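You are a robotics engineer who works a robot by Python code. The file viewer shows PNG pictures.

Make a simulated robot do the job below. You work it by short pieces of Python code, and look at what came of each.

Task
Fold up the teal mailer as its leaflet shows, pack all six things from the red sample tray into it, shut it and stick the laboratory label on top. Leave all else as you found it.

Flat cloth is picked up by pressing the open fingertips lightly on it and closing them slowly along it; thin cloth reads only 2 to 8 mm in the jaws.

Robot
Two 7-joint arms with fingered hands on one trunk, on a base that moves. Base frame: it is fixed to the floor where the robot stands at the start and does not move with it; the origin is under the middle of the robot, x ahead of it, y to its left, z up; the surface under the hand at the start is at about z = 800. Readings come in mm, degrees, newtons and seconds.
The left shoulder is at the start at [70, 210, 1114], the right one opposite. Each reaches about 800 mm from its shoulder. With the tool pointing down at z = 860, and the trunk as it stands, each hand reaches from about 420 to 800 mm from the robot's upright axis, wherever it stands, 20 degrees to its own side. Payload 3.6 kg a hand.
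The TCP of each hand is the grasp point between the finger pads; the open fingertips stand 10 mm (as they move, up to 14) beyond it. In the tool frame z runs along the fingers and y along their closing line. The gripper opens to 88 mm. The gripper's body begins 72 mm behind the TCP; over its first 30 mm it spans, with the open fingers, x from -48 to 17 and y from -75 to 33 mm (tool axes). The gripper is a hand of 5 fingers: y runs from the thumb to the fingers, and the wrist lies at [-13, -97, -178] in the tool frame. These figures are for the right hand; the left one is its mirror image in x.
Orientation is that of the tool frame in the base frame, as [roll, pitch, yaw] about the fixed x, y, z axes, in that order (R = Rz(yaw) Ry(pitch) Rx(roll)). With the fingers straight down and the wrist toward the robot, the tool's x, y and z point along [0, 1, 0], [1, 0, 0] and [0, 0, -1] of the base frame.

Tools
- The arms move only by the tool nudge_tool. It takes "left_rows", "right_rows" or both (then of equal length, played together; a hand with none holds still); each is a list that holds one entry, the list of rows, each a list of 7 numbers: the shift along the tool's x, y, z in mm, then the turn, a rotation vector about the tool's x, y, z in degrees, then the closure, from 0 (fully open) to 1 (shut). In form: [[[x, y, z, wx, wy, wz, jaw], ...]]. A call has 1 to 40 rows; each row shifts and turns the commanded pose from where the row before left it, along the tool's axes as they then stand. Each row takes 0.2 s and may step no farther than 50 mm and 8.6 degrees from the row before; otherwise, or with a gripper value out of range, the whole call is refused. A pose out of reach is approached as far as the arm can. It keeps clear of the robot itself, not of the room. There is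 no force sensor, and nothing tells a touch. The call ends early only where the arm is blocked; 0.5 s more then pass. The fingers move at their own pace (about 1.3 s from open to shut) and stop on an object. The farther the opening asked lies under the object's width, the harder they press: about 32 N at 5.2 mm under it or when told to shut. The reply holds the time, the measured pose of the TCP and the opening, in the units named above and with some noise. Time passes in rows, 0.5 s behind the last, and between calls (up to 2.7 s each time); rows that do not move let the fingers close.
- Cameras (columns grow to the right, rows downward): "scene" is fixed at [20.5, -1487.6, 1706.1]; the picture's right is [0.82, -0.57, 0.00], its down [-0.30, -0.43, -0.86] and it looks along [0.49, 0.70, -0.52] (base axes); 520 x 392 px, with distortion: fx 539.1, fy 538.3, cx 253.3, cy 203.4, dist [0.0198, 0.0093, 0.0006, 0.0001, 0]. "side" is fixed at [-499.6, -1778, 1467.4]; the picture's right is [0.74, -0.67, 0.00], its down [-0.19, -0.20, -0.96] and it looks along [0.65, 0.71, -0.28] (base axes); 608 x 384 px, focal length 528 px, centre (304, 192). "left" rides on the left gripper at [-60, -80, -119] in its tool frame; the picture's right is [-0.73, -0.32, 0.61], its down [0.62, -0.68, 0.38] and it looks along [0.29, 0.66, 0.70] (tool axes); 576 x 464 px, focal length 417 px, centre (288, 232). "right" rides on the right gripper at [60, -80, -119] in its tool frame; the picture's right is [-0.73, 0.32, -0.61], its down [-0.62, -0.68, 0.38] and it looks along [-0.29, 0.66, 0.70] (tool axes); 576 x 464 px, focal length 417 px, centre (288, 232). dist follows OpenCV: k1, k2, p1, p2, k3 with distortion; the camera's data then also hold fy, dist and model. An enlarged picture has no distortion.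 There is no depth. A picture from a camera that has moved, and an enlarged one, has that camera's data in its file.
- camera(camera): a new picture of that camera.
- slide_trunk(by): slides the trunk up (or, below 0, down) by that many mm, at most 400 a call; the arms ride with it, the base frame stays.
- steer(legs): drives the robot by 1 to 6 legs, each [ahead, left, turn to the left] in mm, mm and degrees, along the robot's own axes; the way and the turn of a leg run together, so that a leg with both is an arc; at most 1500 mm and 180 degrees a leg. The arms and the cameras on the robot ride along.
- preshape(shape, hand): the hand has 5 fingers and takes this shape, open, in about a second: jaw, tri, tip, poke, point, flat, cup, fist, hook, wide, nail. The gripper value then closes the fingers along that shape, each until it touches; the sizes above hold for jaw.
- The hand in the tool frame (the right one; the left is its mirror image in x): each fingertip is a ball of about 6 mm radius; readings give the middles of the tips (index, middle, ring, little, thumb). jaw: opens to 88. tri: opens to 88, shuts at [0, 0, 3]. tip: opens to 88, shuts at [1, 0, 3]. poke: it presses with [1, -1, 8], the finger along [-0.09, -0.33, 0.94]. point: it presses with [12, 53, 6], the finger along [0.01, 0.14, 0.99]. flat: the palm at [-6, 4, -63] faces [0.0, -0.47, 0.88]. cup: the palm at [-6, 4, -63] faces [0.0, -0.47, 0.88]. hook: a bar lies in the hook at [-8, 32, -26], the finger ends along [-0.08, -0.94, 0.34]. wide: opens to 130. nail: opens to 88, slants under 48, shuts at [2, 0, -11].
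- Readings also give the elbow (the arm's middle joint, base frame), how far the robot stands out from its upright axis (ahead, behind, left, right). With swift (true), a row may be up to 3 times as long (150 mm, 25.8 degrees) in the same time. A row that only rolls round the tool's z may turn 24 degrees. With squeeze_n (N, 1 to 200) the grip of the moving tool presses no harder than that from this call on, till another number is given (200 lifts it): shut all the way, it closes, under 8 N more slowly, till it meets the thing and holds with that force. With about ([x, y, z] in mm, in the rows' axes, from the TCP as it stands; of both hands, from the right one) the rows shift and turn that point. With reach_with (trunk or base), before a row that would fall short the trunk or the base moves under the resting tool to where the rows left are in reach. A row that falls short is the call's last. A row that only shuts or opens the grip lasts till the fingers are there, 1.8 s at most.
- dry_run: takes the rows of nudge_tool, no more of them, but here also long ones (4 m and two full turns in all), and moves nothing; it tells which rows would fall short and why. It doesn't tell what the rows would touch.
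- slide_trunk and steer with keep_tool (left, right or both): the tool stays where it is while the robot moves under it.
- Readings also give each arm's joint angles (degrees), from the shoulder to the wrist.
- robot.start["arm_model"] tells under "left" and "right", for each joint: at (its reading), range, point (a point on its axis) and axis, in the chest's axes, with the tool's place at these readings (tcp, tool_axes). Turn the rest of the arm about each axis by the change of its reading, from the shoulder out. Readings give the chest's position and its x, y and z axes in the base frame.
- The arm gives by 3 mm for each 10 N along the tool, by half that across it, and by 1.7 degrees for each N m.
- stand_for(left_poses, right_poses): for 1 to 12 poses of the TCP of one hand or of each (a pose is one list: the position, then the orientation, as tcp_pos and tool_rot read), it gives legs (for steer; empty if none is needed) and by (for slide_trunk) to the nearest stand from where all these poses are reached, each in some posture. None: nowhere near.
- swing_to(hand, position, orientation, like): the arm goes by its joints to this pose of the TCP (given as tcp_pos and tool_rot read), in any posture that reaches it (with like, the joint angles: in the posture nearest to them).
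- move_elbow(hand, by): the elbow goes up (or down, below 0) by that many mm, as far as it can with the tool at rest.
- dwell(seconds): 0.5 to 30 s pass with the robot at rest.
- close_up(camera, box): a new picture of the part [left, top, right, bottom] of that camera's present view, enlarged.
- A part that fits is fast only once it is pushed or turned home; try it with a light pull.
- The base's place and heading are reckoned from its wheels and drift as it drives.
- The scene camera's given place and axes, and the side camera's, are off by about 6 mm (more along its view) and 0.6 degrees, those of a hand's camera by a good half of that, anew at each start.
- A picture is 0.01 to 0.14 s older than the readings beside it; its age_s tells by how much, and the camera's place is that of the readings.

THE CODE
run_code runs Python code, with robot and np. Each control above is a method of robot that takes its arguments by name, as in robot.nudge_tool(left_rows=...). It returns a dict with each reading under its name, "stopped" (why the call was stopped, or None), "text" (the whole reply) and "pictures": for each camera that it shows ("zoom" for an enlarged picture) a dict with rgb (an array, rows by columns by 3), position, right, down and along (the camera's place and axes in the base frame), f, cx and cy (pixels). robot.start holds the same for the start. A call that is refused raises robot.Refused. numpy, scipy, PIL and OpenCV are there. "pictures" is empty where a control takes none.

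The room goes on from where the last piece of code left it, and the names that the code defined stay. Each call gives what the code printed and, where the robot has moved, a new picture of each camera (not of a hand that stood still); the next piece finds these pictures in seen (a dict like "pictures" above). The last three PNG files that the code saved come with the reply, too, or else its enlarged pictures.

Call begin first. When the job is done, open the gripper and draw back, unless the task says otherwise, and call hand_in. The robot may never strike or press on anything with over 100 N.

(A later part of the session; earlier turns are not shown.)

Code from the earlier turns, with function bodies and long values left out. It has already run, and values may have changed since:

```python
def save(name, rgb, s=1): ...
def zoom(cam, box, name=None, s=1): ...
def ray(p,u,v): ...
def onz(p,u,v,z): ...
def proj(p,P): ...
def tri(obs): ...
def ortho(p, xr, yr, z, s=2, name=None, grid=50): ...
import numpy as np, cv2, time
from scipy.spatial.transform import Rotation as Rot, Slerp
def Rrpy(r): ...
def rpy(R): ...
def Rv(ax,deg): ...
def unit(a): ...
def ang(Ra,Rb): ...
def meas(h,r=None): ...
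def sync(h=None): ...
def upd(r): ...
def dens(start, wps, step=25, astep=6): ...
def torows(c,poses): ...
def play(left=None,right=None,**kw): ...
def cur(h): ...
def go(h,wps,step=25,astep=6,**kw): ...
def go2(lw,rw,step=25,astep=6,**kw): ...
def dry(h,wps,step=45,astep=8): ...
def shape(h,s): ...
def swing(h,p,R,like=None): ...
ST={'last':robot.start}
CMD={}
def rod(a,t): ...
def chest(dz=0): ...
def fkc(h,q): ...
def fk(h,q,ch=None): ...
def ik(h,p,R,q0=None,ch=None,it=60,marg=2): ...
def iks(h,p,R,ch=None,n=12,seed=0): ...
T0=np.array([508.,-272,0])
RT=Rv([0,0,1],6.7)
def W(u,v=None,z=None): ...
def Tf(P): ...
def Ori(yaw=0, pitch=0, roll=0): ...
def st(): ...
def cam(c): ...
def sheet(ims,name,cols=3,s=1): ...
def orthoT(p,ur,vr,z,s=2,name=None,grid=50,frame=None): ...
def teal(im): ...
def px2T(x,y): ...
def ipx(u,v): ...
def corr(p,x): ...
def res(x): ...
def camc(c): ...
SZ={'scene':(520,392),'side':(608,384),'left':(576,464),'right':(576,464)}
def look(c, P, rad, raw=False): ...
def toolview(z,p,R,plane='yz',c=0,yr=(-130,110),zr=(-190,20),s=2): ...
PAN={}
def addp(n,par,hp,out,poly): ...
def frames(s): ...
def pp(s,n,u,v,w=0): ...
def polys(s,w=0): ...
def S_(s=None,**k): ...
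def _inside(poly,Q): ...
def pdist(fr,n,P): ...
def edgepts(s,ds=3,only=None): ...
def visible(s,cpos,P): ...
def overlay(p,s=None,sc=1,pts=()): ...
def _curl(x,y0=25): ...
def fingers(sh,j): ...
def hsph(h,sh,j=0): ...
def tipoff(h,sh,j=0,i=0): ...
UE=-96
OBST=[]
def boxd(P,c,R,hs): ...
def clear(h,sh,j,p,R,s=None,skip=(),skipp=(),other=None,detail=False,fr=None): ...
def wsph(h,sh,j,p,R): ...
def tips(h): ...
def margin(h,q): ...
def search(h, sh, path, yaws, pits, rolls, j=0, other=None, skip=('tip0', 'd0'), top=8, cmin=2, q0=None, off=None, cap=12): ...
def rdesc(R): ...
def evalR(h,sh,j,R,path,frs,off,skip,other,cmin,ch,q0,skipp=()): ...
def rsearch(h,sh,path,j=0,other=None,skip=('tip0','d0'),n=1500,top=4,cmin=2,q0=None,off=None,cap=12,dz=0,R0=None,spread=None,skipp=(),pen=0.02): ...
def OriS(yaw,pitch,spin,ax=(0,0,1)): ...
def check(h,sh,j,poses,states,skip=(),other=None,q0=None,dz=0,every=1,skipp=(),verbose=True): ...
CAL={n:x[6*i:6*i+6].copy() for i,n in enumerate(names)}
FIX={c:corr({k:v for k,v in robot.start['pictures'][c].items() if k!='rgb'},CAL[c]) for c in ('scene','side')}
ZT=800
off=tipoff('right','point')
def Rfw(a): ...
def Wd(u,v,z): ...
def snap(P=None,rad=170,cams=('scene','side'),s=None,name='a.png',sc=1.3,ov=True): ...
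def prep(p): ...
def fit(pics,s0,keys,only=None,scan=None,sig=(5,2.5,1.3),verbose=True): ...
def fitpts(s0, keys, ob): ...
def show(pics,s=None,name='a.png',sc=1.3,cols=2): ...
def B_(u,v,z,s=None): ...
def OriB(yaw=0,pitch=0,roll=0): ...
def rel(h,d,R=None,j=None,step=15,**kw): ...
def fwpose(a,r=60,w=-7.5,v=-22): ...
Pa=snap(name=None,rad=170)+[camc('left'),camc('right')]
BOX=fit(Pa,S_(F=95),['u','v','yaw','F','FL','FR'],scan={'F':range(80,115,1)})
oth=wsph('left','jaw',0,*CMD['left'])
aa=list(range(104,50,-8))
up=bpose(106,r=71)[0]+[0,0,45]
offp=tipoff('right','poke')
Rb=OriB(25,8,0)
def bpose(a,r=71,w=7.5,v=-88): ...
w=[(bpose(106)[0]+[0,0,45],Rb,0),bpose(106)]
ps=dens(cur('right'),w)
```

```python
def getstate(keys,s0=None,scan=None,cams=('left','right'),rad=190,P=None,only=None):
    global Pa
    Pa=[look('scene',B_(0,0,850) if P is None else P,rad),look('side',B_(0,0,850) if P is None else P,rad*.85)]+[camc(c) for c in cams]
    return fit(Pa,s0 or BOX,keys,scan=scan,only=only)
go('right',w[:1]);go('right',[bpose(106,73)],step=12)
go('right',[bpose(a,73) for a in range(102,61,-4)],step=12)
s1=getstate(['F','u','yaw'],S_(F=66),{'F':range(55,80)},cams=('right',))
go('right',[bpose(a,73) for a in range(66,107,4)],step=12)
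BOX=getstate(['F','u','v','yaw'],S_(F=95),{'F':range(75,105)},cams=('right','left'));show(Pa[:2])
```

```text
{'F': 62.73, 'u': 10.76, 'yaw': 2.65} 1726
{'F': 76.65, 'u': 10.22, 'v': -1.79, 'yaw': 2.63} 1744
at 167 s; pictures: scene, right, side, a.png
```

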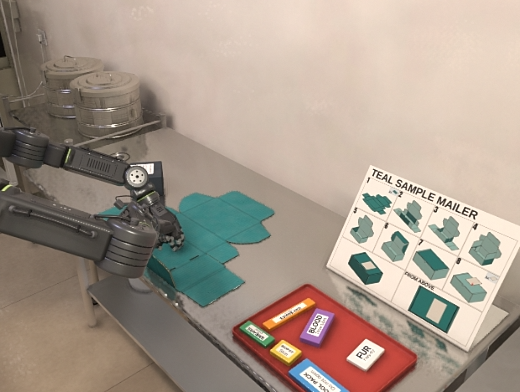

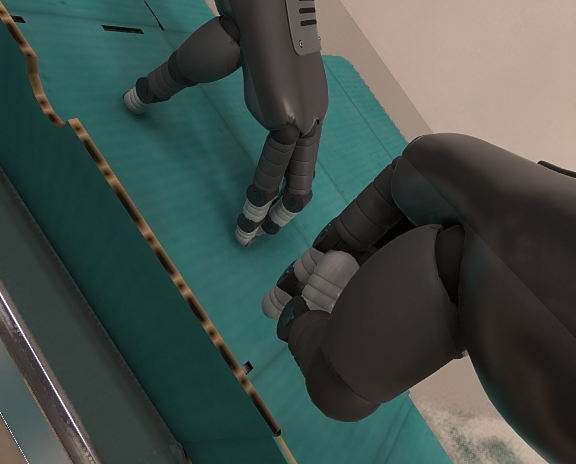

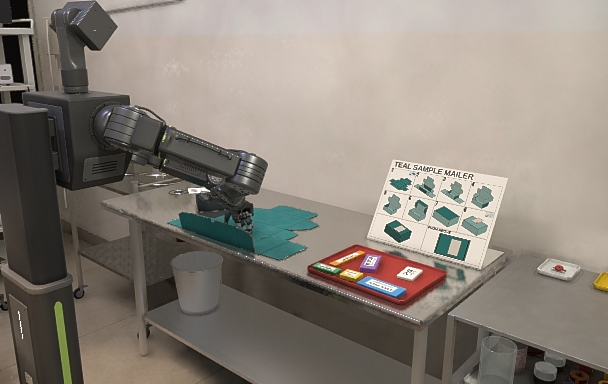

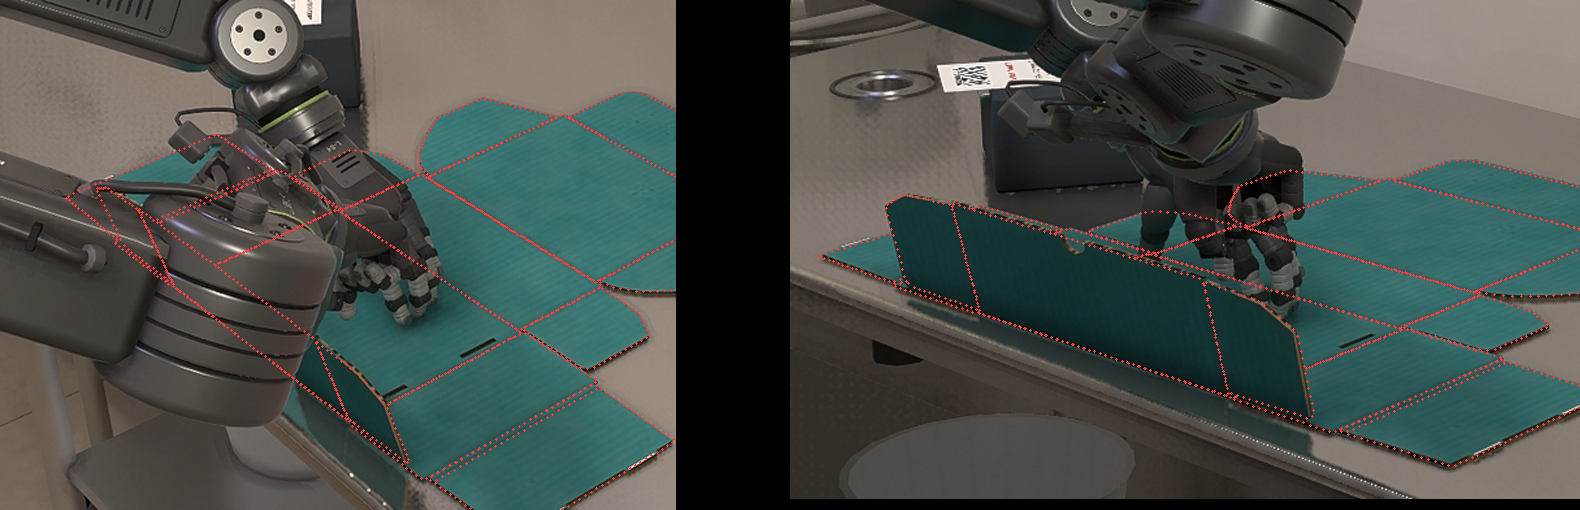

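```python
go('right',[(bpose(106,73)[0]+[0,0,35],None,0)],step=15)
Rb=OriB(25,25,0)
def opose(a,r=68,v=-88): return (pp(S_(F=a),'F',-77-r,v,-7.5)-Rb@offp,Rb,0)
print(check('right','poke',0,[opose(a) for a in (65,77,92)],[S_(F=a) for a in (77,77,92)],('tip0',),oth,verbose=True))
go('right',[(opose(62)[0]+[0,0,50],Rb,0),opose(62)],step=15)
go('right',[opose(a) for a in range(66,95,4)],step=12)
s1=getstate(['F'],S_(F=92),{'F':range(80,100)},cams=('right',))
go('right',[opose(a) for a in range(90,65,-4)],step=12)
BOX=getstate(['F','u','v','yaw'],S_(F=88),{'F':range(75,105)},cams=('right','left'));show(Pa[1:3])
```

```text
0 [(1.3, 'FR', 'f3'), (1.8, 'F', 'f2')] [39, 51, -87, 113, -24, -38, 86] 0.0
   1 [(-2.7, 'F', 'f0'), (1.4, 'FR', 'f3')] [42, 51, -87, 112, -21, -38, 85] 0.0
   2 [(0.6, 'F', 'd0'), (4.6, 'FR', 'f3')] [44, 50, -87, 109, -18, -36, 84] 0.0
((-2.7, 'F', 'f0', 1), 31, 0.0, [39, 51, -87, 113, -24, -38, 86], [44, 50, -87, 109, -18, -36, 84])
{'F': 90.28} 1477
{'F': 87.19, 'u': 10.86, 'v': -2.2, 'yaw': 2.47} 1732
at 174 s; pictures: scene, right, side, a.png
```

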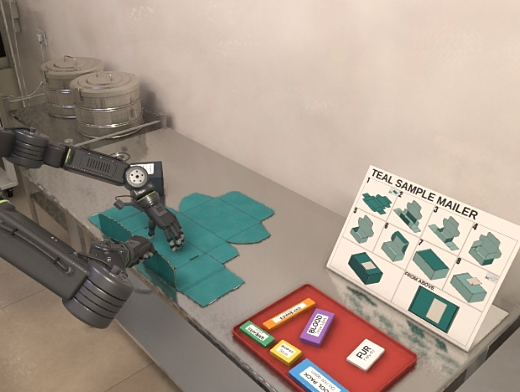

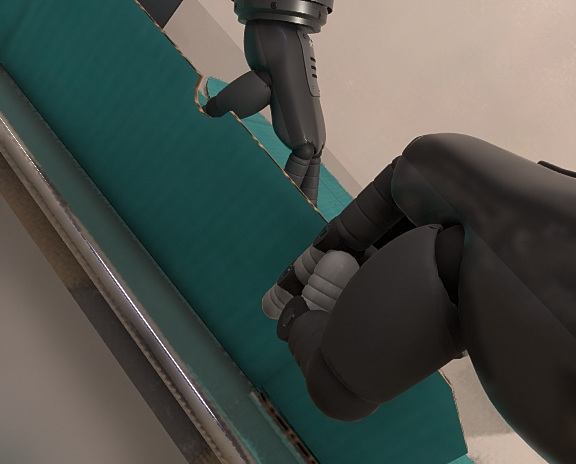

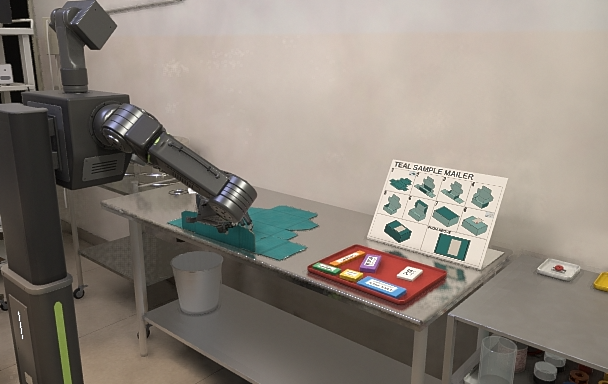

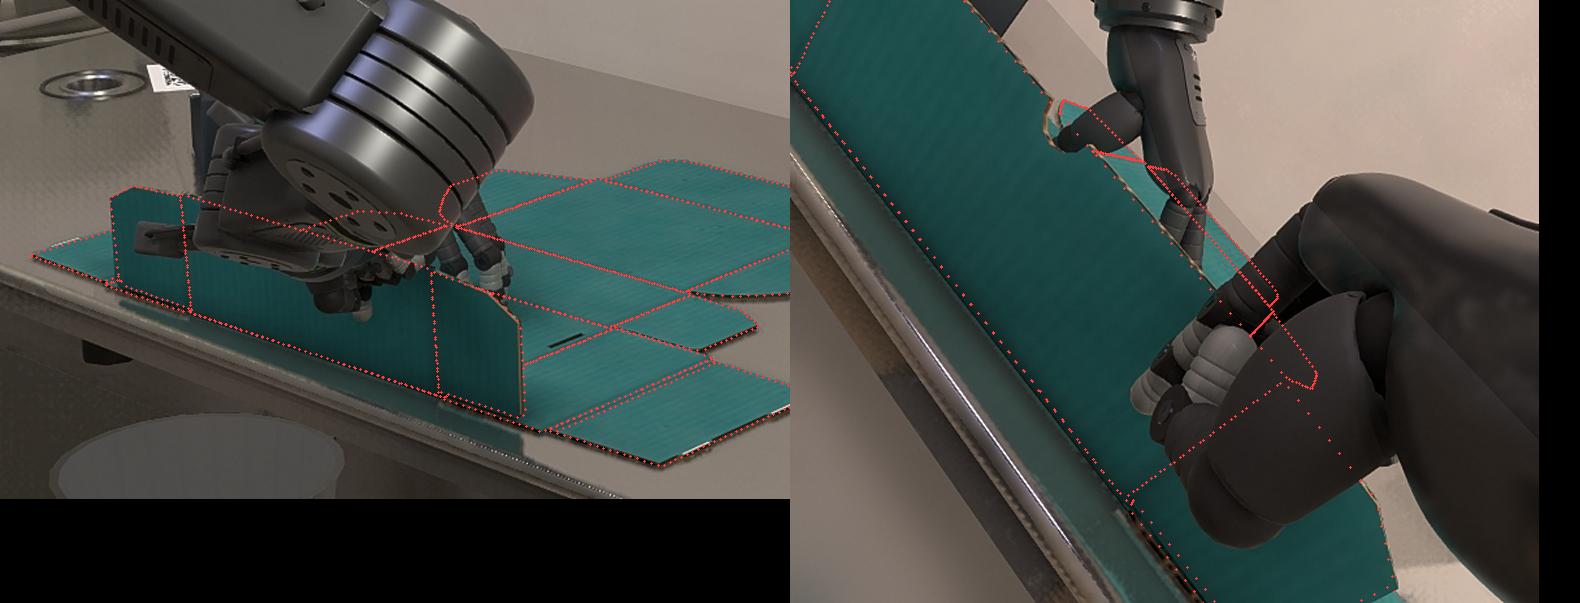

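```python
go('right',[(CMD['right'][0]+Wd(-5,-40,80),None,0),(W(-40,-260,980),Ori(40,10),0)])
a=zoom('side',[0,230,260,384]);b=zoom('scene',[0,230,220,392])
sheet([a['rgb'],b['rgb']],'a.png',2,1.2)
s0=corr(robot.start['pictures']['scene'],CAL['scene']);d0=corr(robot.start['pictures']['side'],CAL['side'])
for z in (0,200,250,300): print(z,onz(s0,40,343,z).round(),onz(s0,70,390,z).round(),onz(d0,110,352,z).round(),onz(d0,147,383,z).round())
print(ST['last']['stands out'])
for z in (200,250,300): print('shelf',Tf(onz(s0,88,290,z)).round(),Tf(onz(d0,143,313,z)).round())
```

```text
0 [216. 440.   0.] [240. 116.   0.] [333. 554.   0.] [356. 203.   0.]
200 [193. 215. 200.] [214. -71. 200.] [219. 237. 200.] [239. -66. 200.]
250 [187. 159. 250.] [ 208. -118.  250.] [191. 157. 250.] [ 209. -134.  250.]
300 [181. 103. 300.] [ 201. -164.  300.] [162.  78. 300.] [ 180. -201.  300.]
[641.0, 267.0, 278.0, 562.0]
shelf [ 26. 688. 200.] [ 55. 730. 200.]
shelf [  5. 628. 250.] [  6. 647. 250.]
shelf [-17. 567. 300.] [-43. 564. 300.]
at 178 s; pictures: scene, right, side, a.png
```

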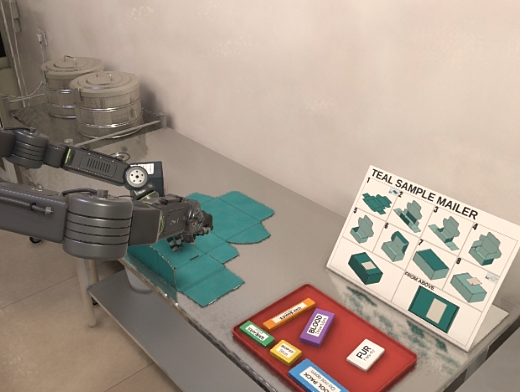

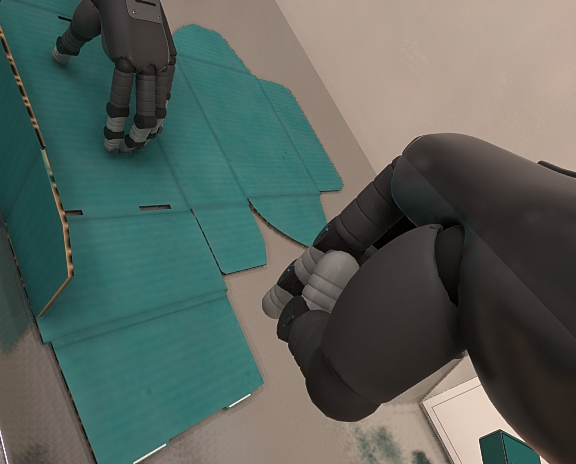

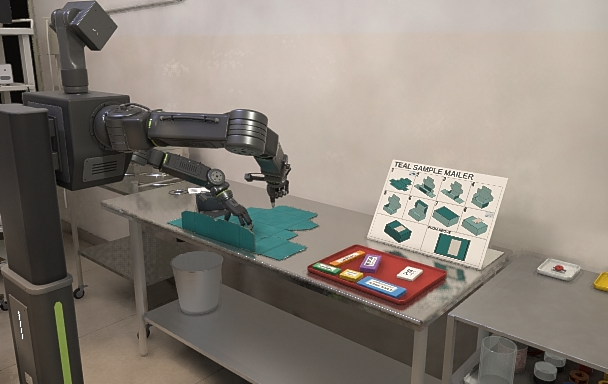

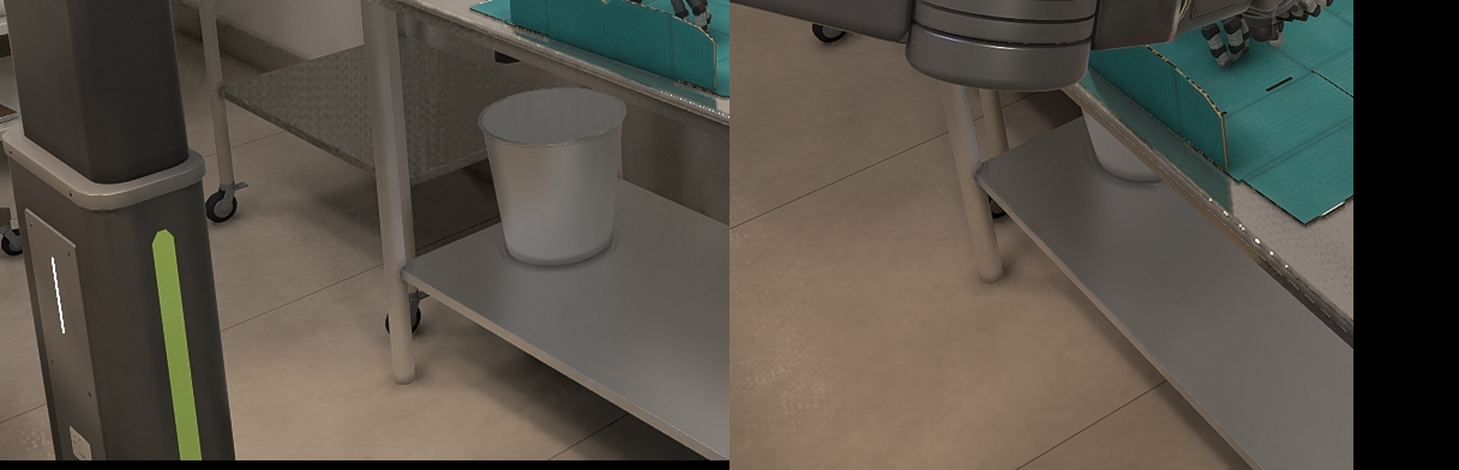

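```python
lib6=r'''
from scipy.spatial import cKDTree
def _sf(n):
    s=np.arange(n)+.5;r=np.sqrt(s/n);Rr=np.sqrt(1-s/n);a=2*np.pi*s/np.sqrt(2);b=2*np.pi*s/1.533751168755204288118041
    return np.c_[r*np.sin(a),r*np.cos(a),Rr*np.sin(b),Rr*np.cos(b)]
QS=_sf(12000);RS=Rot.from_quat(QS).as_matrix()
def shoulder(h,stand=None):
    if stand is None:
        c,C=chest();return c+C@np.array([67,209.5 if h=='left' else -211,0]),C
    C=RT@Rv([0,0,1],stand[3] if len(stand)>3 else 0);return W(*stand[:3])+C@np.array([67,209.5 if h=='left' else -211,0]),C
def standch(stand): return W(*stand[:3]),RT@Rv([0,0,1],stand[3] if len(stand)>3 else 0)
def quickik(h,p,R,stand=None):
    s,C=shoulder(h,stand);sg=1 if h=='left' else -1
    w=p+R@np.array([13*sg,-97,-178.]);a=R@np.array([0,.6,.8]);d=w-s;L=np.linalg.norm(d,axis=1);n=d/L[:,None]
    Lc=np.clip(L,100,598);x=(Lc**2+308**2-293**2)/(2*Lc);rho=np.sqrt(np.maximum(308**2-x*x,0))
    o=sg*C[:,1]-n*(n@(sg*C[:,1]))[:,None];o/=np.linalg.norm(o,axis=1)[:,None];up=np.cross(n,o)*sg
    best=np.full(len(p),999.);E=np.zeros_like(w)
    for ph in np.radians([-75,-50,-25,0,20]):
        e=s+n*x[:,None]+rho[:,None]*(np.cos(ph)*o+np.sin(ph)*up);f=(w-e);f/=np.linalg.norm(f,axis=1)[:,None]
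        b=np.degrees(np.arccos(np.clip((f*a).sum(1),-1,1)))+np.maximum(0,900-e[:,2])*.5
        m=b<best;best[m]=b[m];E[m]=e[m]
    return np.minimum(81-best,np.minimum((590-L)/2.5,(L-230)/2.5)),w,E
def clearN(h,sh,j,p,R,s,skip=(),skipp=(),other=None,arm=None,soft=None):
    S,tag=hsph(h,sh,j);m=~np.isin(tag,skip);S=S[m];P=np.einsum('nij,kj->nki',R,S[:,:3])+p[:,None];r=S[:,3]
    if arm is not None:
        w,E=arm;P=np.concatenate([P]+[(w+(E-w)*t)[:,None] for t in(.15,.3,.45,.6,.75,1)],1);r=np.r_[r,40,40,42,45,48,60]
    N,K,_=P.shape;Pf=P.reshape(-1,3);d=np.full(N*K,60.);rr=np.tile(r,N);fr=frames(s)
    for n in PAN:
        if n in skipp: continue
        Rn,t=fr[n];Q=(Pf-t)@Rn;lo=PAN[n]['poly'].min(0);hi=PAN[n]['poly'].max(0);g=rr+16
        k=(np.abs(Q[:,2])<g)&(Q[:,0]>lo[0]-g)&(Q[:,0]<hi[0]+g)&(Q[:,1]>lo[1]-g)&(Q[:,1]<hi[1]+g)
        if k.any(): d[k]=np.minimum(d[k],pdist(fr,n,Pf[k])-rr[k]+(soft or {}).get(n,0))
    for n,c,Rb,hs in [('table',W(UE+400,0,ZT-25),RT,np.array([400,1500,25]))]+OBST:
        if n not in skipp: d=np.minimum(d,boxd(Pf,c,Rb,hs)-rr)
    if other is not None:
        for rad in (0,1):
            o=other[(other[:,3]>12)==rad]
            if len(o): dd,ii=cKDTree(o[:,:3]).query(Pf);d=np.minimum(d,dd-o[ii,3]-rr-8)
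    return d.reshape(N,K).min(1)
def plan(h,sh,j,path,off=None,skip=('tip0','d0'),skipp=(),other=None,stand=None,maxrot=22,cap=8,soft=None,okR=None,lam=0.03,verbose=True,R0=None):
    off=tipoff(h,sh,j) if off is None else np.array(off,float)
    def val(k,R):
        t,s=path[k][:2];p=t-R@off;m,w,E=quickik(h,p,R,stand);v=np.full(len(R),-99.);g=m>-12
        if okR is not None: g&=okR(k,R)
        c=np.full(len(R),-99.)
        if g.any():
            c[g]=clearN(h,sh,j,p[g],R[g],s,skip,skipp,other[k] if isinstance(other,list) else other,(w[g],E[g]),soft)
            v[g]=np.minimum(np.minimum(c[g],m[g]/2),cap)+0.05*np.minimum(c[g],15)+0.02*np.minimum(m[g],30)
        return v,c,m
    cost=lambda v:np.exp(-v/3)
    L=[]
    for k in range(len(path)):
        v,_,_=val(k,RS);i=np.argsort(-v)[:700];i=i[v[i]>-30]
        if not len(i): print('no pose at',k);return None
        c=cost(v[i]);bp=None
        if k==0 and R0 is not None: c=c+lam*.3*np.degrees(2*np.arccos(np.clip(np.abs(QS[i]@Rot.from_matrix(R0).as_quat()),0,1)))
        if k:
            A=np.degrees(2*np.arccos(np.clip(np.abs(QS[i]@QS[L[-1][0]].T),0,1)));T=L[-1][1][None]+lam*A*A/20+np.where(A>maxrot,50+5*A,0)
            bp=T.argmin(1);c=c+T.min(1)
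        L.append((i,c,bp))
    b=L[-1][1].argmin();Rs=[]
    for i,c,bp in L[::-1]:
        Rs.append(RS[i[b]])
        if bp is not None:b=bp[b]
    Rs=Rs[::-1];rs=np.random.RandomState(0)
    for sp in (7,5,4,3,2,2):
        for k in range(len(path)):
            C=Rs[k]@Rot.from_rotvec(np.r_[np.zeros((1,3)),rs.randn(40,3)]*np.radians(sp)/1.5).as_matrix();c=cost(val(k,C)[0])
            for kk in (k-1,k+1):
                if 0<=kk<len(path): A=np.degrees(Rot.from_matrix(Rs[kk].T@C).magnitude());c=c+lam*A*A/20
            Rs[k]=C[c.argmin()]
    o=[val(k,R[None]) for k,R in enumerate(Rs)]
    if verbose:
        print(h,sh,j,'clear',[round(float(x[1][0])) for x in o],'reach',[round(float(x[2][0])) for x in o],'rot',[round(ang(a,b)) for a,b in zip(Rs,Rs[1:])])
        print('    ',rdesc(Rs[0]),'->',rdesc(Rs[len(Rs)//2]),'->',rdesc(Rs[-1]))
    return [(t[0]-R@off,R,j) for t,R in zip(path,Rs)]
'''
open('lib6.py','w').write(lib6); exec(lib6)
t=time.time()
stand=(-400,-60,1180)
AB=(15,35,55,75,95,115,137)
def outside(n,path,sign=-1,ref=(0,-20,-80)):
    def f(k,R):
        nn=frames(path[k][1])[n][0][:,2];return np.ones(len(R),bool)
    return f
for sh,j,vv,i in [('jaw',.6,-122,0),('flat',0,-105,1),('point',0,-110,0),('point',0,-122,0)]:
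    path=[(pp(S_(B=a),'B',77+68,vv,-7.5),S_(B=a)) for a in AB]
    sk=('tip0','d0','tip1','d1','tip2','d2')
    o=plan('right',sh,j,path,off=tipoff('right',sh,j,i),skip=sk,stand=stand,maxrot=30)
print(time.time()-t)
```

```text
right jaw 0.6 clear [-4, 2, 6, 8, 8, 8, 6] reach [16, 13, 17, 21, 23, 25, 31] rot [16, 11, 11, 11, 11, 9]
     z[-0.59, 0.61, -0.53] y[0.62, -0.09, -0.78] -> z[-0.71, 0.57, -0.42] y[0.69, 0.45, -0.57] -> z[-0.68, 0.25, -0.69] y[0.62, 0.7, -0.36]
right flat 0 clear [1, 1, 1, -2, 0, 6, 11] reach [25, 22, 18, 21, 36, 37, 38] rot [6, 7, 5, 38, 3, 0]
     z[0.97, -0.1, -0.24] y[-0.2, 0.25, -0.95] -> z[1.0, 0.0, -0.04] y[-0.04, 0.35, -0.94] -> z[0.74, 0.26, -0.62] y[-0.67, 0.28, -0.69]
right point 0 clear [-1, -1, -1, -3, -2, 3, 8] reach [28, 24, 23, 34, 66, 29, 31] rot [8, 10, 8, 39, 28, 2]
     z[0.02, 0.29, -0.96] y[0.98, -0.2, -0.04] -> z[0.31, 0.49, -0.82] y[0.95, -0.12, 0.28] -> z[-0.72, 0.3, -0.62] y[0.67, 0.53, -0.52]
right point 0 clear [-1, 0, -1, -3, 0, 5, 9] reach [34, 32, 30, 39, 49, 45, 49] rot [7, 9, 8, 43, 5, 1]
     z[0.09, -0.14, -0.99] y[0.9, 0.44, 0.01] -> z[0.37, 0.07, -0.93] y[0.78, 0.53, 0.34] -> z[-0.33, 0.21, -0.92] y[0.52, 0.86, 0.01]
28.190922021865845
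at 178 s; pictures: none, as the robot has not moved
```

```python
lib6=lib6.replace("S,tag=hsph(h,sh,j);m=~np.isin(tag,skip);S=S[m];P=","S,tag=hsph(h,sh,j);bon=np.isin(tag,skip)*1.;P=").replace("r=np.r_[r,40,40,42,45,48,60]","r=np.r_[r,40,40,42,45,48,60];bon=np.r_[bon,np.zeros(6)]").replace("return d.reshape(N,K).min(1)","d=d.reshape(N,K);d=np.where(bon>0,np.where(d>-1,d+8,7+(d+1)*6),np.where(d>0,d,2.5*d));return d.min(1)")
open('lib6.py','w').write(lib6); exec(lib6)
PL={}
for sh,j,vv,i in [('jaw',.6,-122,0),('jaw',.3,-128,1),('flat',0,-105,1),('point',0,-110,0),('point',0,-125,0)]:
    path=[(pp(S_(B=a),'B',77+66,vv,-8),S_(B=a)) for a in AB]
    sk=('tip0','d0','tip1','d1','tip2','d2')
    PL[sh,j,vv]=plan('right',sh,j,path,off=tipoff('right',sh,j,i),skip=sk,stand=stand,maxrot=30)
```

```text
right jaw 0.6 clear [-10, 3, 6, 8, 8, 8, 7] reach [17, 13, 17, 20, 23, 27, 32] rot [17, 12, 12, 11, 11, 10]
     z[-0.61, 0.55, -0.57] y[0.65, -0.07, -0.75] -> z[-0.73, 0.52, -0.45] y[0.68, 0.49, -0.54] -> z[-0.64, 0.18, -0.74] y[0.62, 0.7, -0.37]
right jaw 0.3 clear [-11, 0, 0, 0, 0, -1, -4] reach [15, 13, 27, 33, 34, 32, 46] rot [19, 20, 20, 20, 24, 26]
     z[-0.59, 0.49, -0.64] y[0.74, 0.65, -0.18] -> z[-0.07, 0.77, -0.63] y[0.51, 0.57, 0.64] -> z[0.59, 0.56, -0.59] y[-0.32, 0.82, 0.47]
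right flat 0 clear [-17, -6, -2, 1, 6, 8, 8] reach [28, -12, 4, 2, 12, 17, 22] rot [29, 12, 26, 6, 4, 3]
     z[0.74, 0.67, -0.1] y[-0.53, 0.48, -0.69] -> z[0.48, 0.82, -0.3] y[-0.88, 0.44, -0.2] -> z[0.43, 0.84, -0.32] y[-0.87, 0.3, -0.39]
right point 0 clear [-17, -5, -4, -4, 1, 6, 9] reach [40, -4, 21, 44, 22, 16, 20] rot [30, 14, 22, 18, 7, 0]
     z[-0.09, 0.97, -0.24] y[0.24, -0.21, -0.95] -> z[-0.39, 0.91, -0.12] y[0.61, 0.16, -0.78] -> z[-0.64, 0.76, -0.05] y[0.3, 0.19, -0.94]
right point 0 clear [-12, -3, 1, 2, 5, 7, 8] reach [-12, -6, 2, 5, 11, 15, 17] rot [7, 1, 1, 4, 2, 2]
     z[-0.52, 0.84, 0.17] y[0.21, 0.32, -0.92] -> z[-0.47, 0.86, 0.18] y[0.13, 0.27, -0.95] -> z[-0.55, 0.83, 0.07] y[0.17, 0.2, -0.97]
at 178 s; pictures: none, as the robot has not moved
```

```python
lib6=lib6.replace("c[g]=clearN(h,sh,j,p[g],R[g],s,skip,skipp,other[k] if isinstance(other,list) else other,(w[g],E[g]),soft)","c[g]=np.min([clearN(h,sh,j,p[g],R[g],ss,skip,skipp,other[k] if isinstance(other,list) else other,(w[g],E[g]),soft) for ss in (s if isinstance(s,list) else [s])],0)")
open('lib6.py','w').write(lib6); exec(lib6)
sts=[S_(B=a) for a in (90,105,120,135)]
for stand in [(-400,-60,1180)]:
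  for sh,j,i in [('point',0,0),('flat',0,1),('poke',0,0),('jaw',.5,0)]:
    for u,v in [(-20,20),(10,20),(10,70)]:
        print(u,v,end=' ')
        o=plan('left',sh,j,[(B_(u,v,809.5),sts)],off=tipoff('left',sh,j,i),skip=('tip0','d0','tip1','d1','tip2','d2','tip4','d4'),stand=stand,verbose=False)
        if o: print(sh,rdesc(o[0][1]),[clear('left',sh,j,o[0][0],o[0][1],s,skip=('tip0','d0','tip1','d1','tip2','d2','tip4','d4'),detail=True)[:2] for s in sts[-1:]],quickik('left',o[0][0][None],o[0][1][None],stand)[0].round())
```

```text
-20 20 point z[0.16, -0.46, -0.87] y[0.32, -0.81, 0.49] [[(-0.5, 'FL', 'flange'), (-0.4, 'base', 'f4')]] [60.]
10 20 point z[0.39, -0.86, 0.31] y[-0.11, -0.38, -0.92] [[(-1.4, 'DL', 'flange'), (-1.3, 'base', 'f0')]] [53.]
10 70 point z[0.79, -0.6, 0.07] y[-0.43, -0.64, -0.64] [[(3.1, 'base', 'f0'), (3.1, 'L', 'f3')]] [56.]
-20 20 flat z[-0.02, -0.34, -0.94] y[0.03, -0.94, 0.34] [[(3.9, 'base', 'tip3'), (4.4, 'DL', 'flange')]] [45.]
10 20 flat z[0.97, -0.2, 0.16] y[0.03, -0.53, -0.85] [[(3.1, 'DL', 'flange'), (3.1, 'F', 'palm')]] [30.]
10 70 flat z[0.03, -0.2, -0.98] y[0.44, -0.88, 0.19] [[(6.8, 'BL', 'f3'), (6.8, 'FL', 'f4')]] [61.]
-20 20 poke z[0.24, 0.02, -0.97] y[0.96, 0.18, 0.24] [[(-5.8, 'L', 'palm'), (-5.7, 'F', 'palm')]] [7.]
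10 20 poke z[0.63, 0.61, -0.47] y[0.36, -0.77, -0.53] [[(-3.4, 'F', 'palm'), (-3.1, 'K', 'wrist')]] [3.]
10 70 poke z[0.63, 0.61, -0.47] y[0.36, -0.77, -0.53] [[(-3.4, 'F', 'palm'), (-3.1, 'K', 'wrist')]] [4.]
-20 20 jaw z[0.68, -0.72, -0.16] y[-0.71, -0.59, -0.38] [[(-4.2, 'SL', 'cam'), (-4.1, 'TL', 'cam')]] [49.]
10 20 jaw z[0.86, 0.09, -0.49] y[-0.08, -0.94, -0.32] [[(-3.4, 'F', 'palm'), (-3.3, 'L', 'flange')]] [34.]
10 70 jaw z[0.86, -0.44, -0.27] y[-0.5, -0.82, -0.28] [[(-2.2, 'FL', 'flange'), (-2.2, 'DL', 'flange')]] [62.]
at 178 s; pictures: none, as the robot has not moved
```

```python
lib7=r'''
GF=[np.eye(3),np.zeros(3)]
def fixc(p,c):
    q=corr(p,CAL[c])
    if c in('scene','side'):
        q['position']=GF[0]@q['position']+GF[1]
        for k in('right','down','along'): q[k]=GF[0]@q[k]
    return q
def setfix():
    for c in('scene','side'): FIX[c]=fixc({k:v for k,v in robot.start['pictures'][c].items() if k!='rgb'},c)
def camc(c): return fixc(cam(c),c)
def look(c,P,rad):
    p=FIX[c] if c in FIX else camc(c)
    uv=proj(p,P);d=(np.array(P)-p['position'])@p['along'];w,h=SZ[c]
    hh=max(rad*p['f']/d,h/12);hw=hh*w/h
    if hw>w/2: hw=w/2;hh=h/2
    cx=np.clip(uv[0],hw,w-hw);cy=np.clip(uv[1],hh,h-hh)
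    return fixc(robot.close_up(camera=c,box=[float(cx-hw),float(cy-hh),float(cx+hw),float(cy+hh)])['pictures']['zoom'],c)
def rebase(sf,sh):
    # sf: box as the fixed cameras see it, sh: as the hand cameras do; moves my table frame and the fixed cameras along
    global T0,RT
    R=Rv([0,0,1],sh['yaw']-sf['yaw']);t=W(sh['u'],sh['v'],0)-R@W(sf['u'],sf['v'],0)
    T0=R@T0+t;RT=R@RT;GF[0]=R@GF[0];GF[1]=R@GF[1]+t;setfix()
    for i,(n,c,Rb,hs) in enumerate(OBST): OBST[i]=(n,R@c+t,R@Rb,hs)
    print('drift',round(sh['u']-sf['u'],1),round(sh['v']-sf['v'],1),round(sh['yaw']-sf['yaw'],2))
def stand_now():
    c,C=chest();return np.r_[Tf(c),np.degrees(np.arctan2(*(RT.T@C[:,0])[[1,0]]))].round(1)
def drive(u,v,yaw=None,z=None):
    s=stand_now();d=Rv([0,0,1],-s[3])@np.array([u-s[0],v-s[1],0]);legs=[]
    if np.linalg.norm(d)>3: legs.append([float(d[0]),float(d[1]),0])
    if yaw is not None and abs(yaw-s[3])>.5: legs.append([0,0,float(yaw-s[3])])
    if legs: upd(robot.steer(legs=legs))
    if z is not None and abs(z-s[2])>4: upd(robot.slide_trunk(by=float(z-s[2])))
    upd(robot.dwell(seconds=.5));sync();print('stand',stand_now())
'''
open('lib7.py','w').write(lib7); exec(lib7); setfix()
rel('left',(0,0,15));go2([(W(-30,120,1070),Ori(-30,10),0)],[(W(-60,-220,1070),Ori(25,10),0)])
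shape('right','jaw')
BOX=getstate(['u','v','yaw','F'],cams=())
print(stand_now())
drive(-400,-60,0,1180);st()
Ph=[camc('left'),camc('right')]
sh_=fit(Ph,BOX,['u','v','yaw']);show(Ph,sh_)
```

```text
{'u': 9.67, 'v': -2.32, 'yaw': 2.66, 'F': 88.12} 1491
[-556.8    6.5 1269.8    0.1]
stand [-398.6  -62.  1179.5    0.1]
left jaw T [126.6  50.  982.4] dev [0. 0. 0.] 0.0 gap 86.5 q [88, 53, -95, 118, 52, -49, 50]
right jaw T [  98.8 -289.   981. ] dev [0. 0. 0.] 0.0 gap 82.2 q [106, 72, -116, 124, 57, -39, 44]
{'u': 8.99, 'v': -5.17, 'yaw': 2.06} 500
at 188 s; pictures: scene, right, left, side, a.png
```

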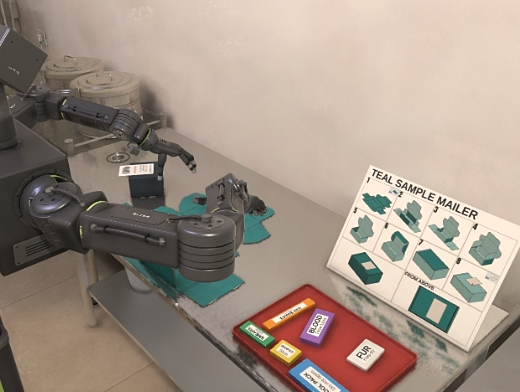

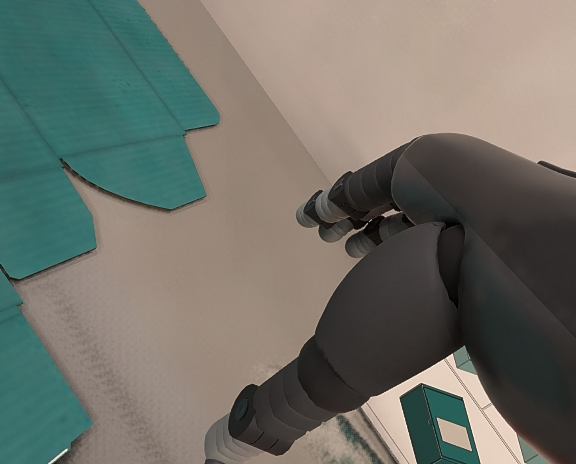

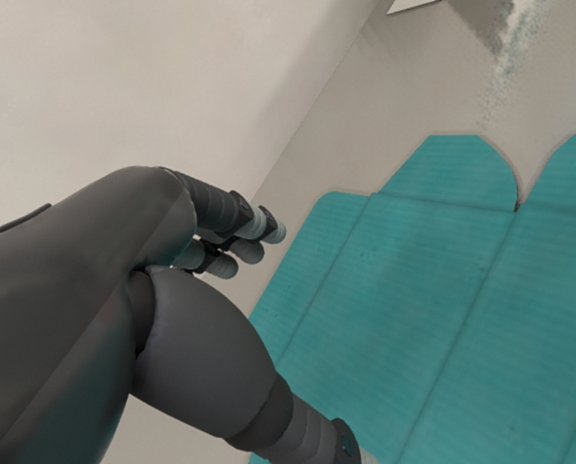

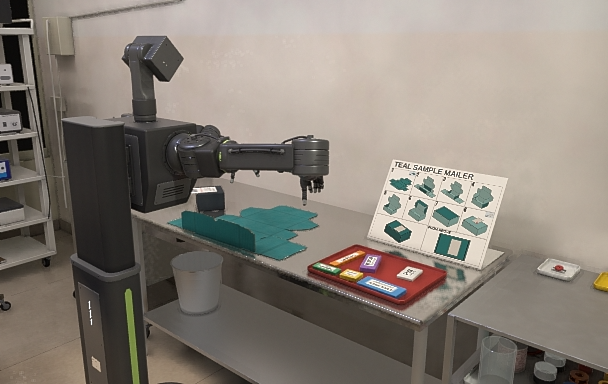

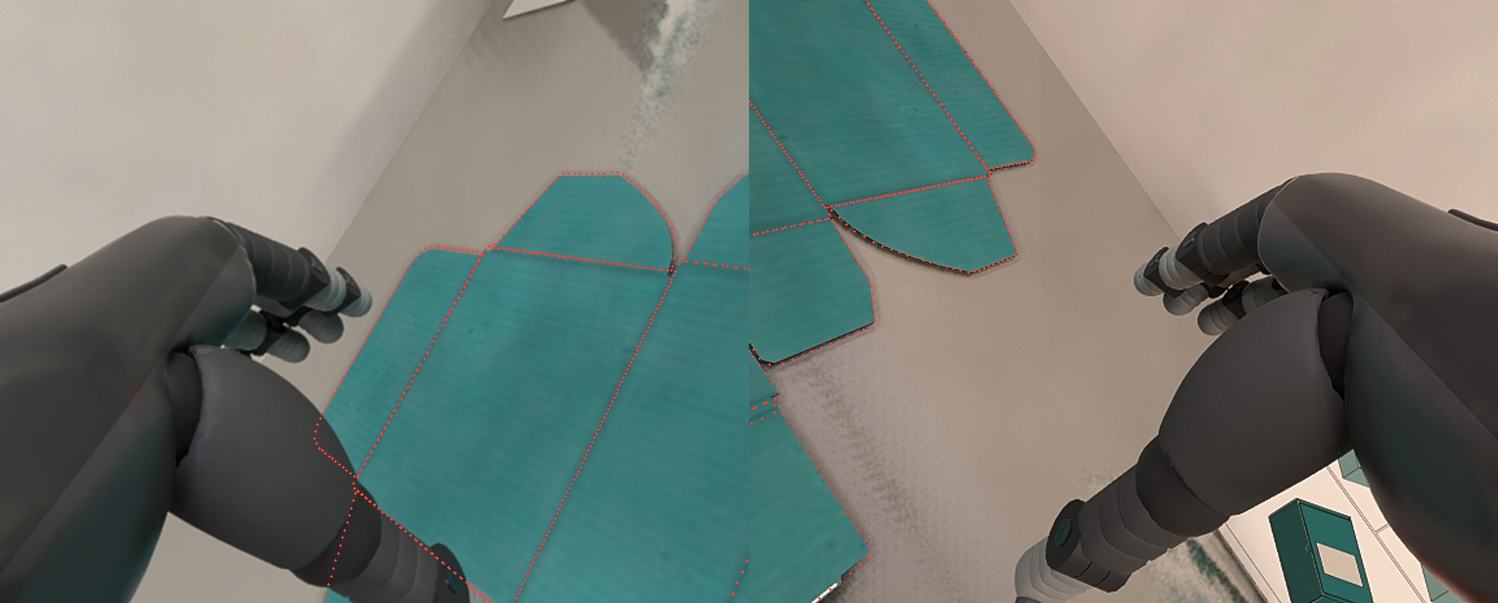

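```python
Rl=OriB(-80,0,0);Rn=OriB(55,3,0)
edge=pp(BOX,'DR',210,-168)
print(dry('left',[(B_(5,-10,930),Rl),(B_(5,-10,810),Rl)]));print(dry('right',[(edge+[0,0,90],Rn),(edge,Rn)]))
go2([(B_(5,0,930),Rl,0)],[(edge+[0,0,100]+Wd(-20,-30,0),Rn,0)]);st()
Ph+=[camc('left'),camc('right')]
sh_=fit(Ph,sh_,['u','v','yaw']);show(Ph[2:],sh_)
rebase(BOX,sh_)
```

```text
every row is in reach
left fingertips at the last pose, as now bent (base frame): [[536.0, -330.0, 807.0], [549.0, -326.0, 806.0], [562.0, -321.0, 809.0], [574.0, -314.0, 825.0], [508.0, -234.0, 808.0]]
every row is in reach
right fingertips at the last pose, as now bent (base frame): [[768.0, -360.0, 800.0], [782.0, -364.0, 800.0], [794.0, -370.0, 803.0], [802.0, -380.0, 817.0], [730.0, -450.0, 797.0]]
left jaw T [ 14.6  -1.8 929.4] dev [-0.1  0.3 -0.6] 0.1 gap 86.5 q [90, 49, -104, 121, 86, -41, -6]
right jaw T [ 206.5 -191.2  900.2] dev [-0.7 -0.8 -1.3] 0.2 gap 82.2 q [88, 39, -107, 78, 113, -35, -31]
{'u': 10.9, 'v': -3.46, 'yaw': 1.88} 932
drift 1.2 -1.1 -0.78
at 190 s; pictures: scene, right, left, side, a.png
```

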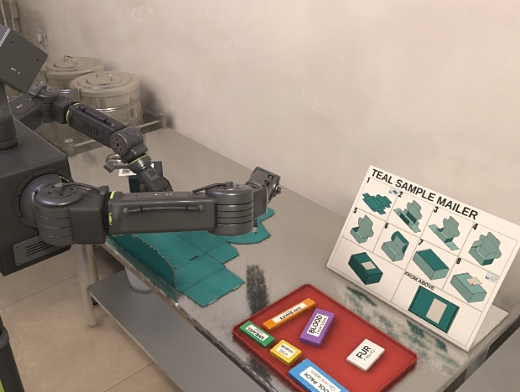

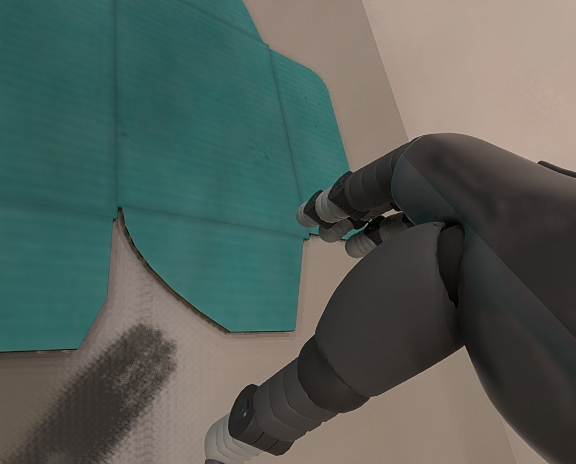

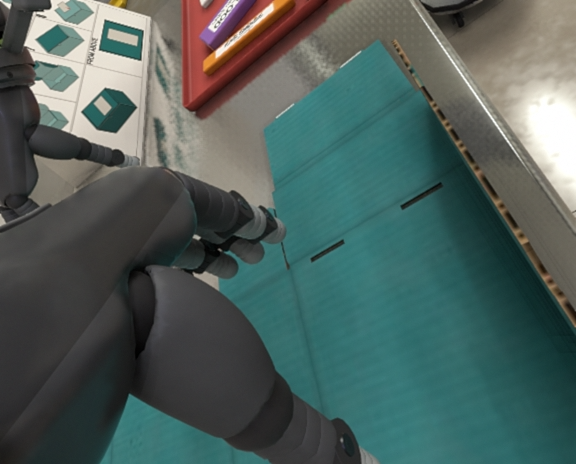

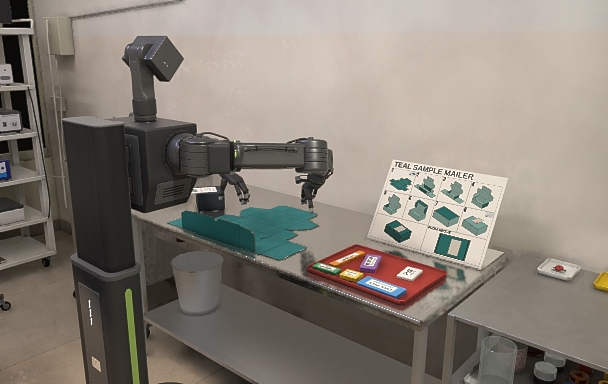

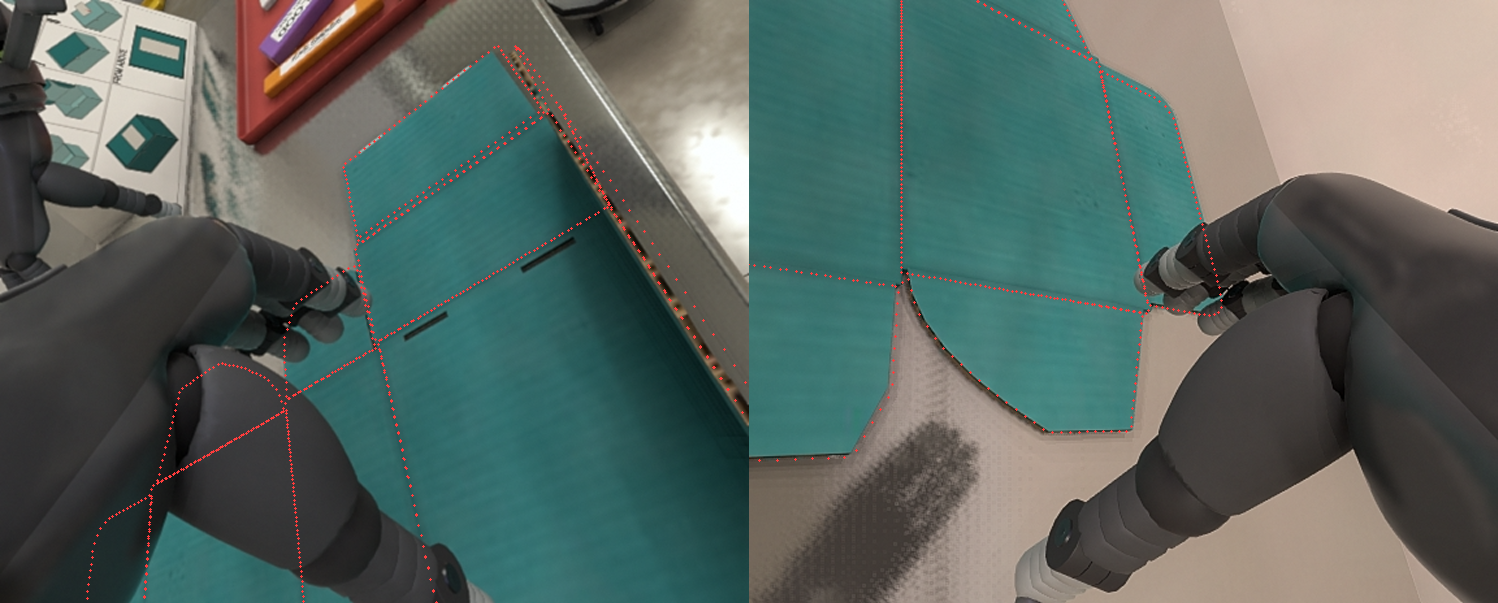

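```python
Rl=OriB(-80,0,0)
go('left',[(B_(3,-10,822),Rl,0),(B_(3,-10,813),Rl,0,6),(B_(3,-10,806),Rl,0,2)])
shape('right','nail');go('right',[(None,None,0.5)]);upd(robot.dwell(seconds=.8))
Rn=OriB(55,8,0);th=np.array(ST['last']['right_fingertips'][4]);print(ST['last']['right_fingertips'])
edge=pp(BOX,'DR',210,-168);hd=unit(Rn[:,1]*[1,1,0])
def npose(d,z): 
    t=edge+hd*d;t[2]=z;return (t-Rn@th,Rn,0.5)
go('right',[npose(-14,830),npose(-14,814)+(6,)])
for z in (811,809,808,807,806,805):
    go('right',[npose(-14,z)]);t=tips('right');print(z,t[4,2].round(1),t[0,2].round(1))
    if t[4,2]-z>1.5:break
pz=look('right',tips('right')[4],35);sheet([pz['rgb'],look('scene',tips('right')[4],50)['rgb']],'a.png',2,1.2)
```

```text
[[0.5, 27.9, -10.9], [-8.1, -3.0, -40.0], [-21.6, -6.3, -45.8], [-30.8, -6.8, -52.9], [-0.4, -28.8, -11.5]]
811 809.5 816.8
809 806.1 813.4
808 806.8 814.1
807 806.7 814.0
806 807.3 813.7
805 807.3 813.7
at 204 s; pictures: scene, right, left, side, a.png
```

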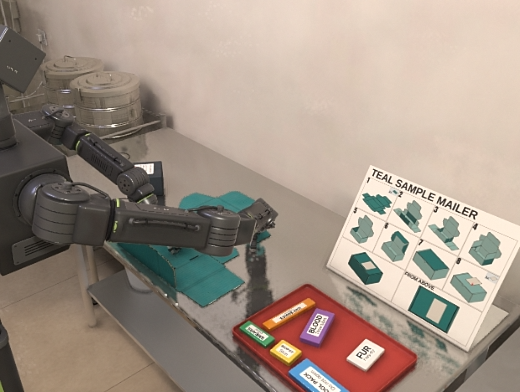

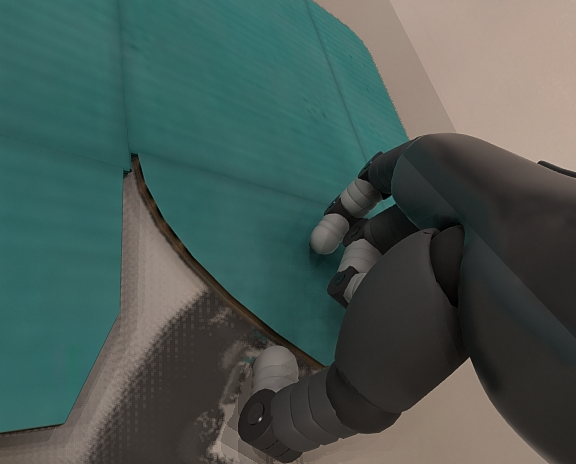

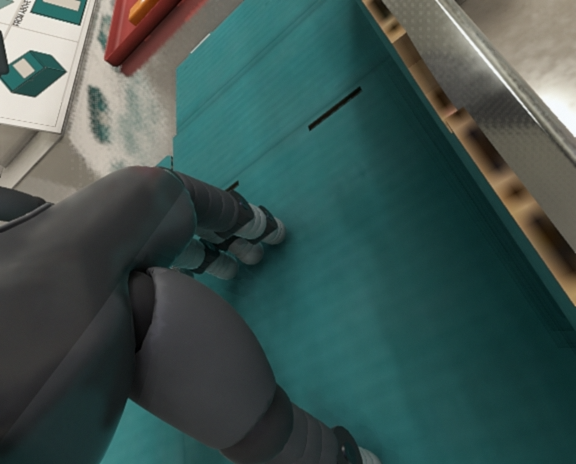

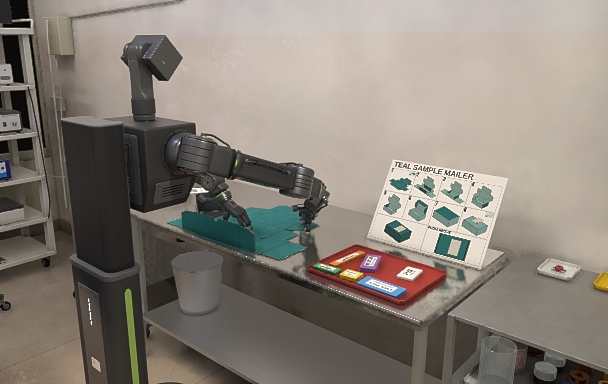

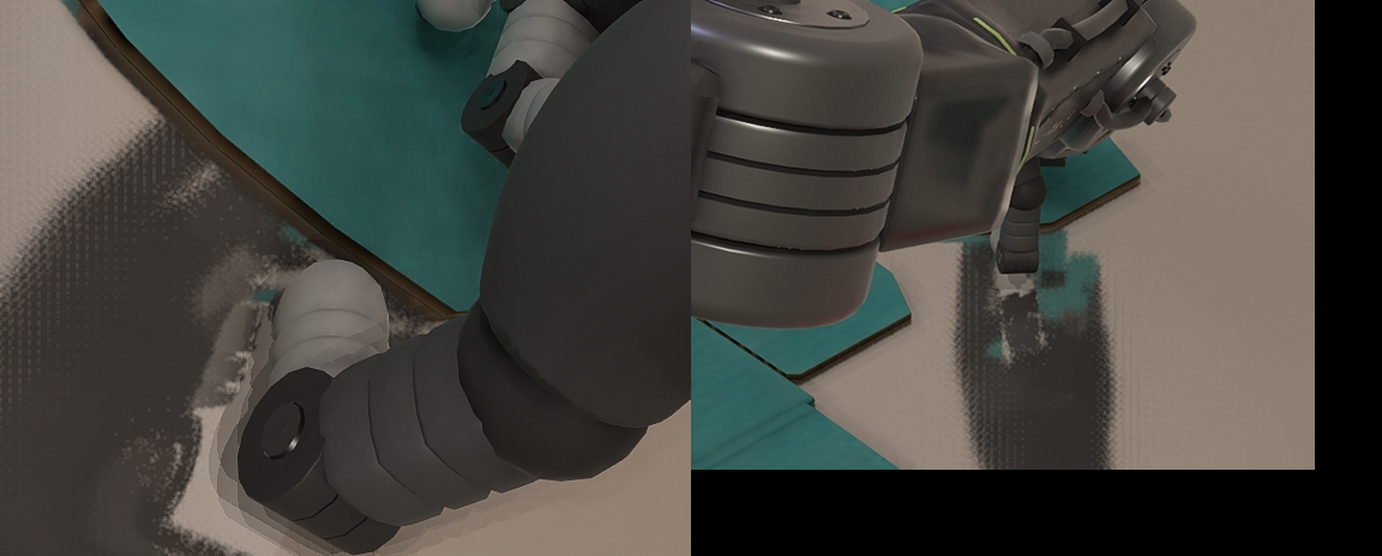

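```python
ims=[]
for d in (-8,-4,-1,2):
    go('right',[npose(d,807)+(2,)]);t=tips('right')
    print(d,'thumb d',round((t[4]-edge)@hd,1),'z',t[4,2].round(1),'dev',((meas('right')[0]-CMD['right'][0])@Rn).round(1),ST['last']['right_fingertips'][4])
    ims.append(look('right',t[4],35)['rgb'])
sheet(ims,'a.png',4,.7)
```

```text
-8 thumb d -7.9 z 806.9 dev [-0.9 -0.  -0.7] [-0.1, -28.7, -10.6]
-4 thumb d -5.7 z 806.1 dev [ 0.8 -2.  -0.2] [-0.1, -28.7, -10.6]
-1 thumb d -1.9 z 806.7 dev [ 0.8 -0.4  0.2] [0.7, -29.3, -11.4]
2 thumb d -0.4 z 807.2 dev [-0.3 -1.6 -0.6] [1.2, -29.6, -11.4]
at 211 s; pictures: scene, right, side, a.png
```

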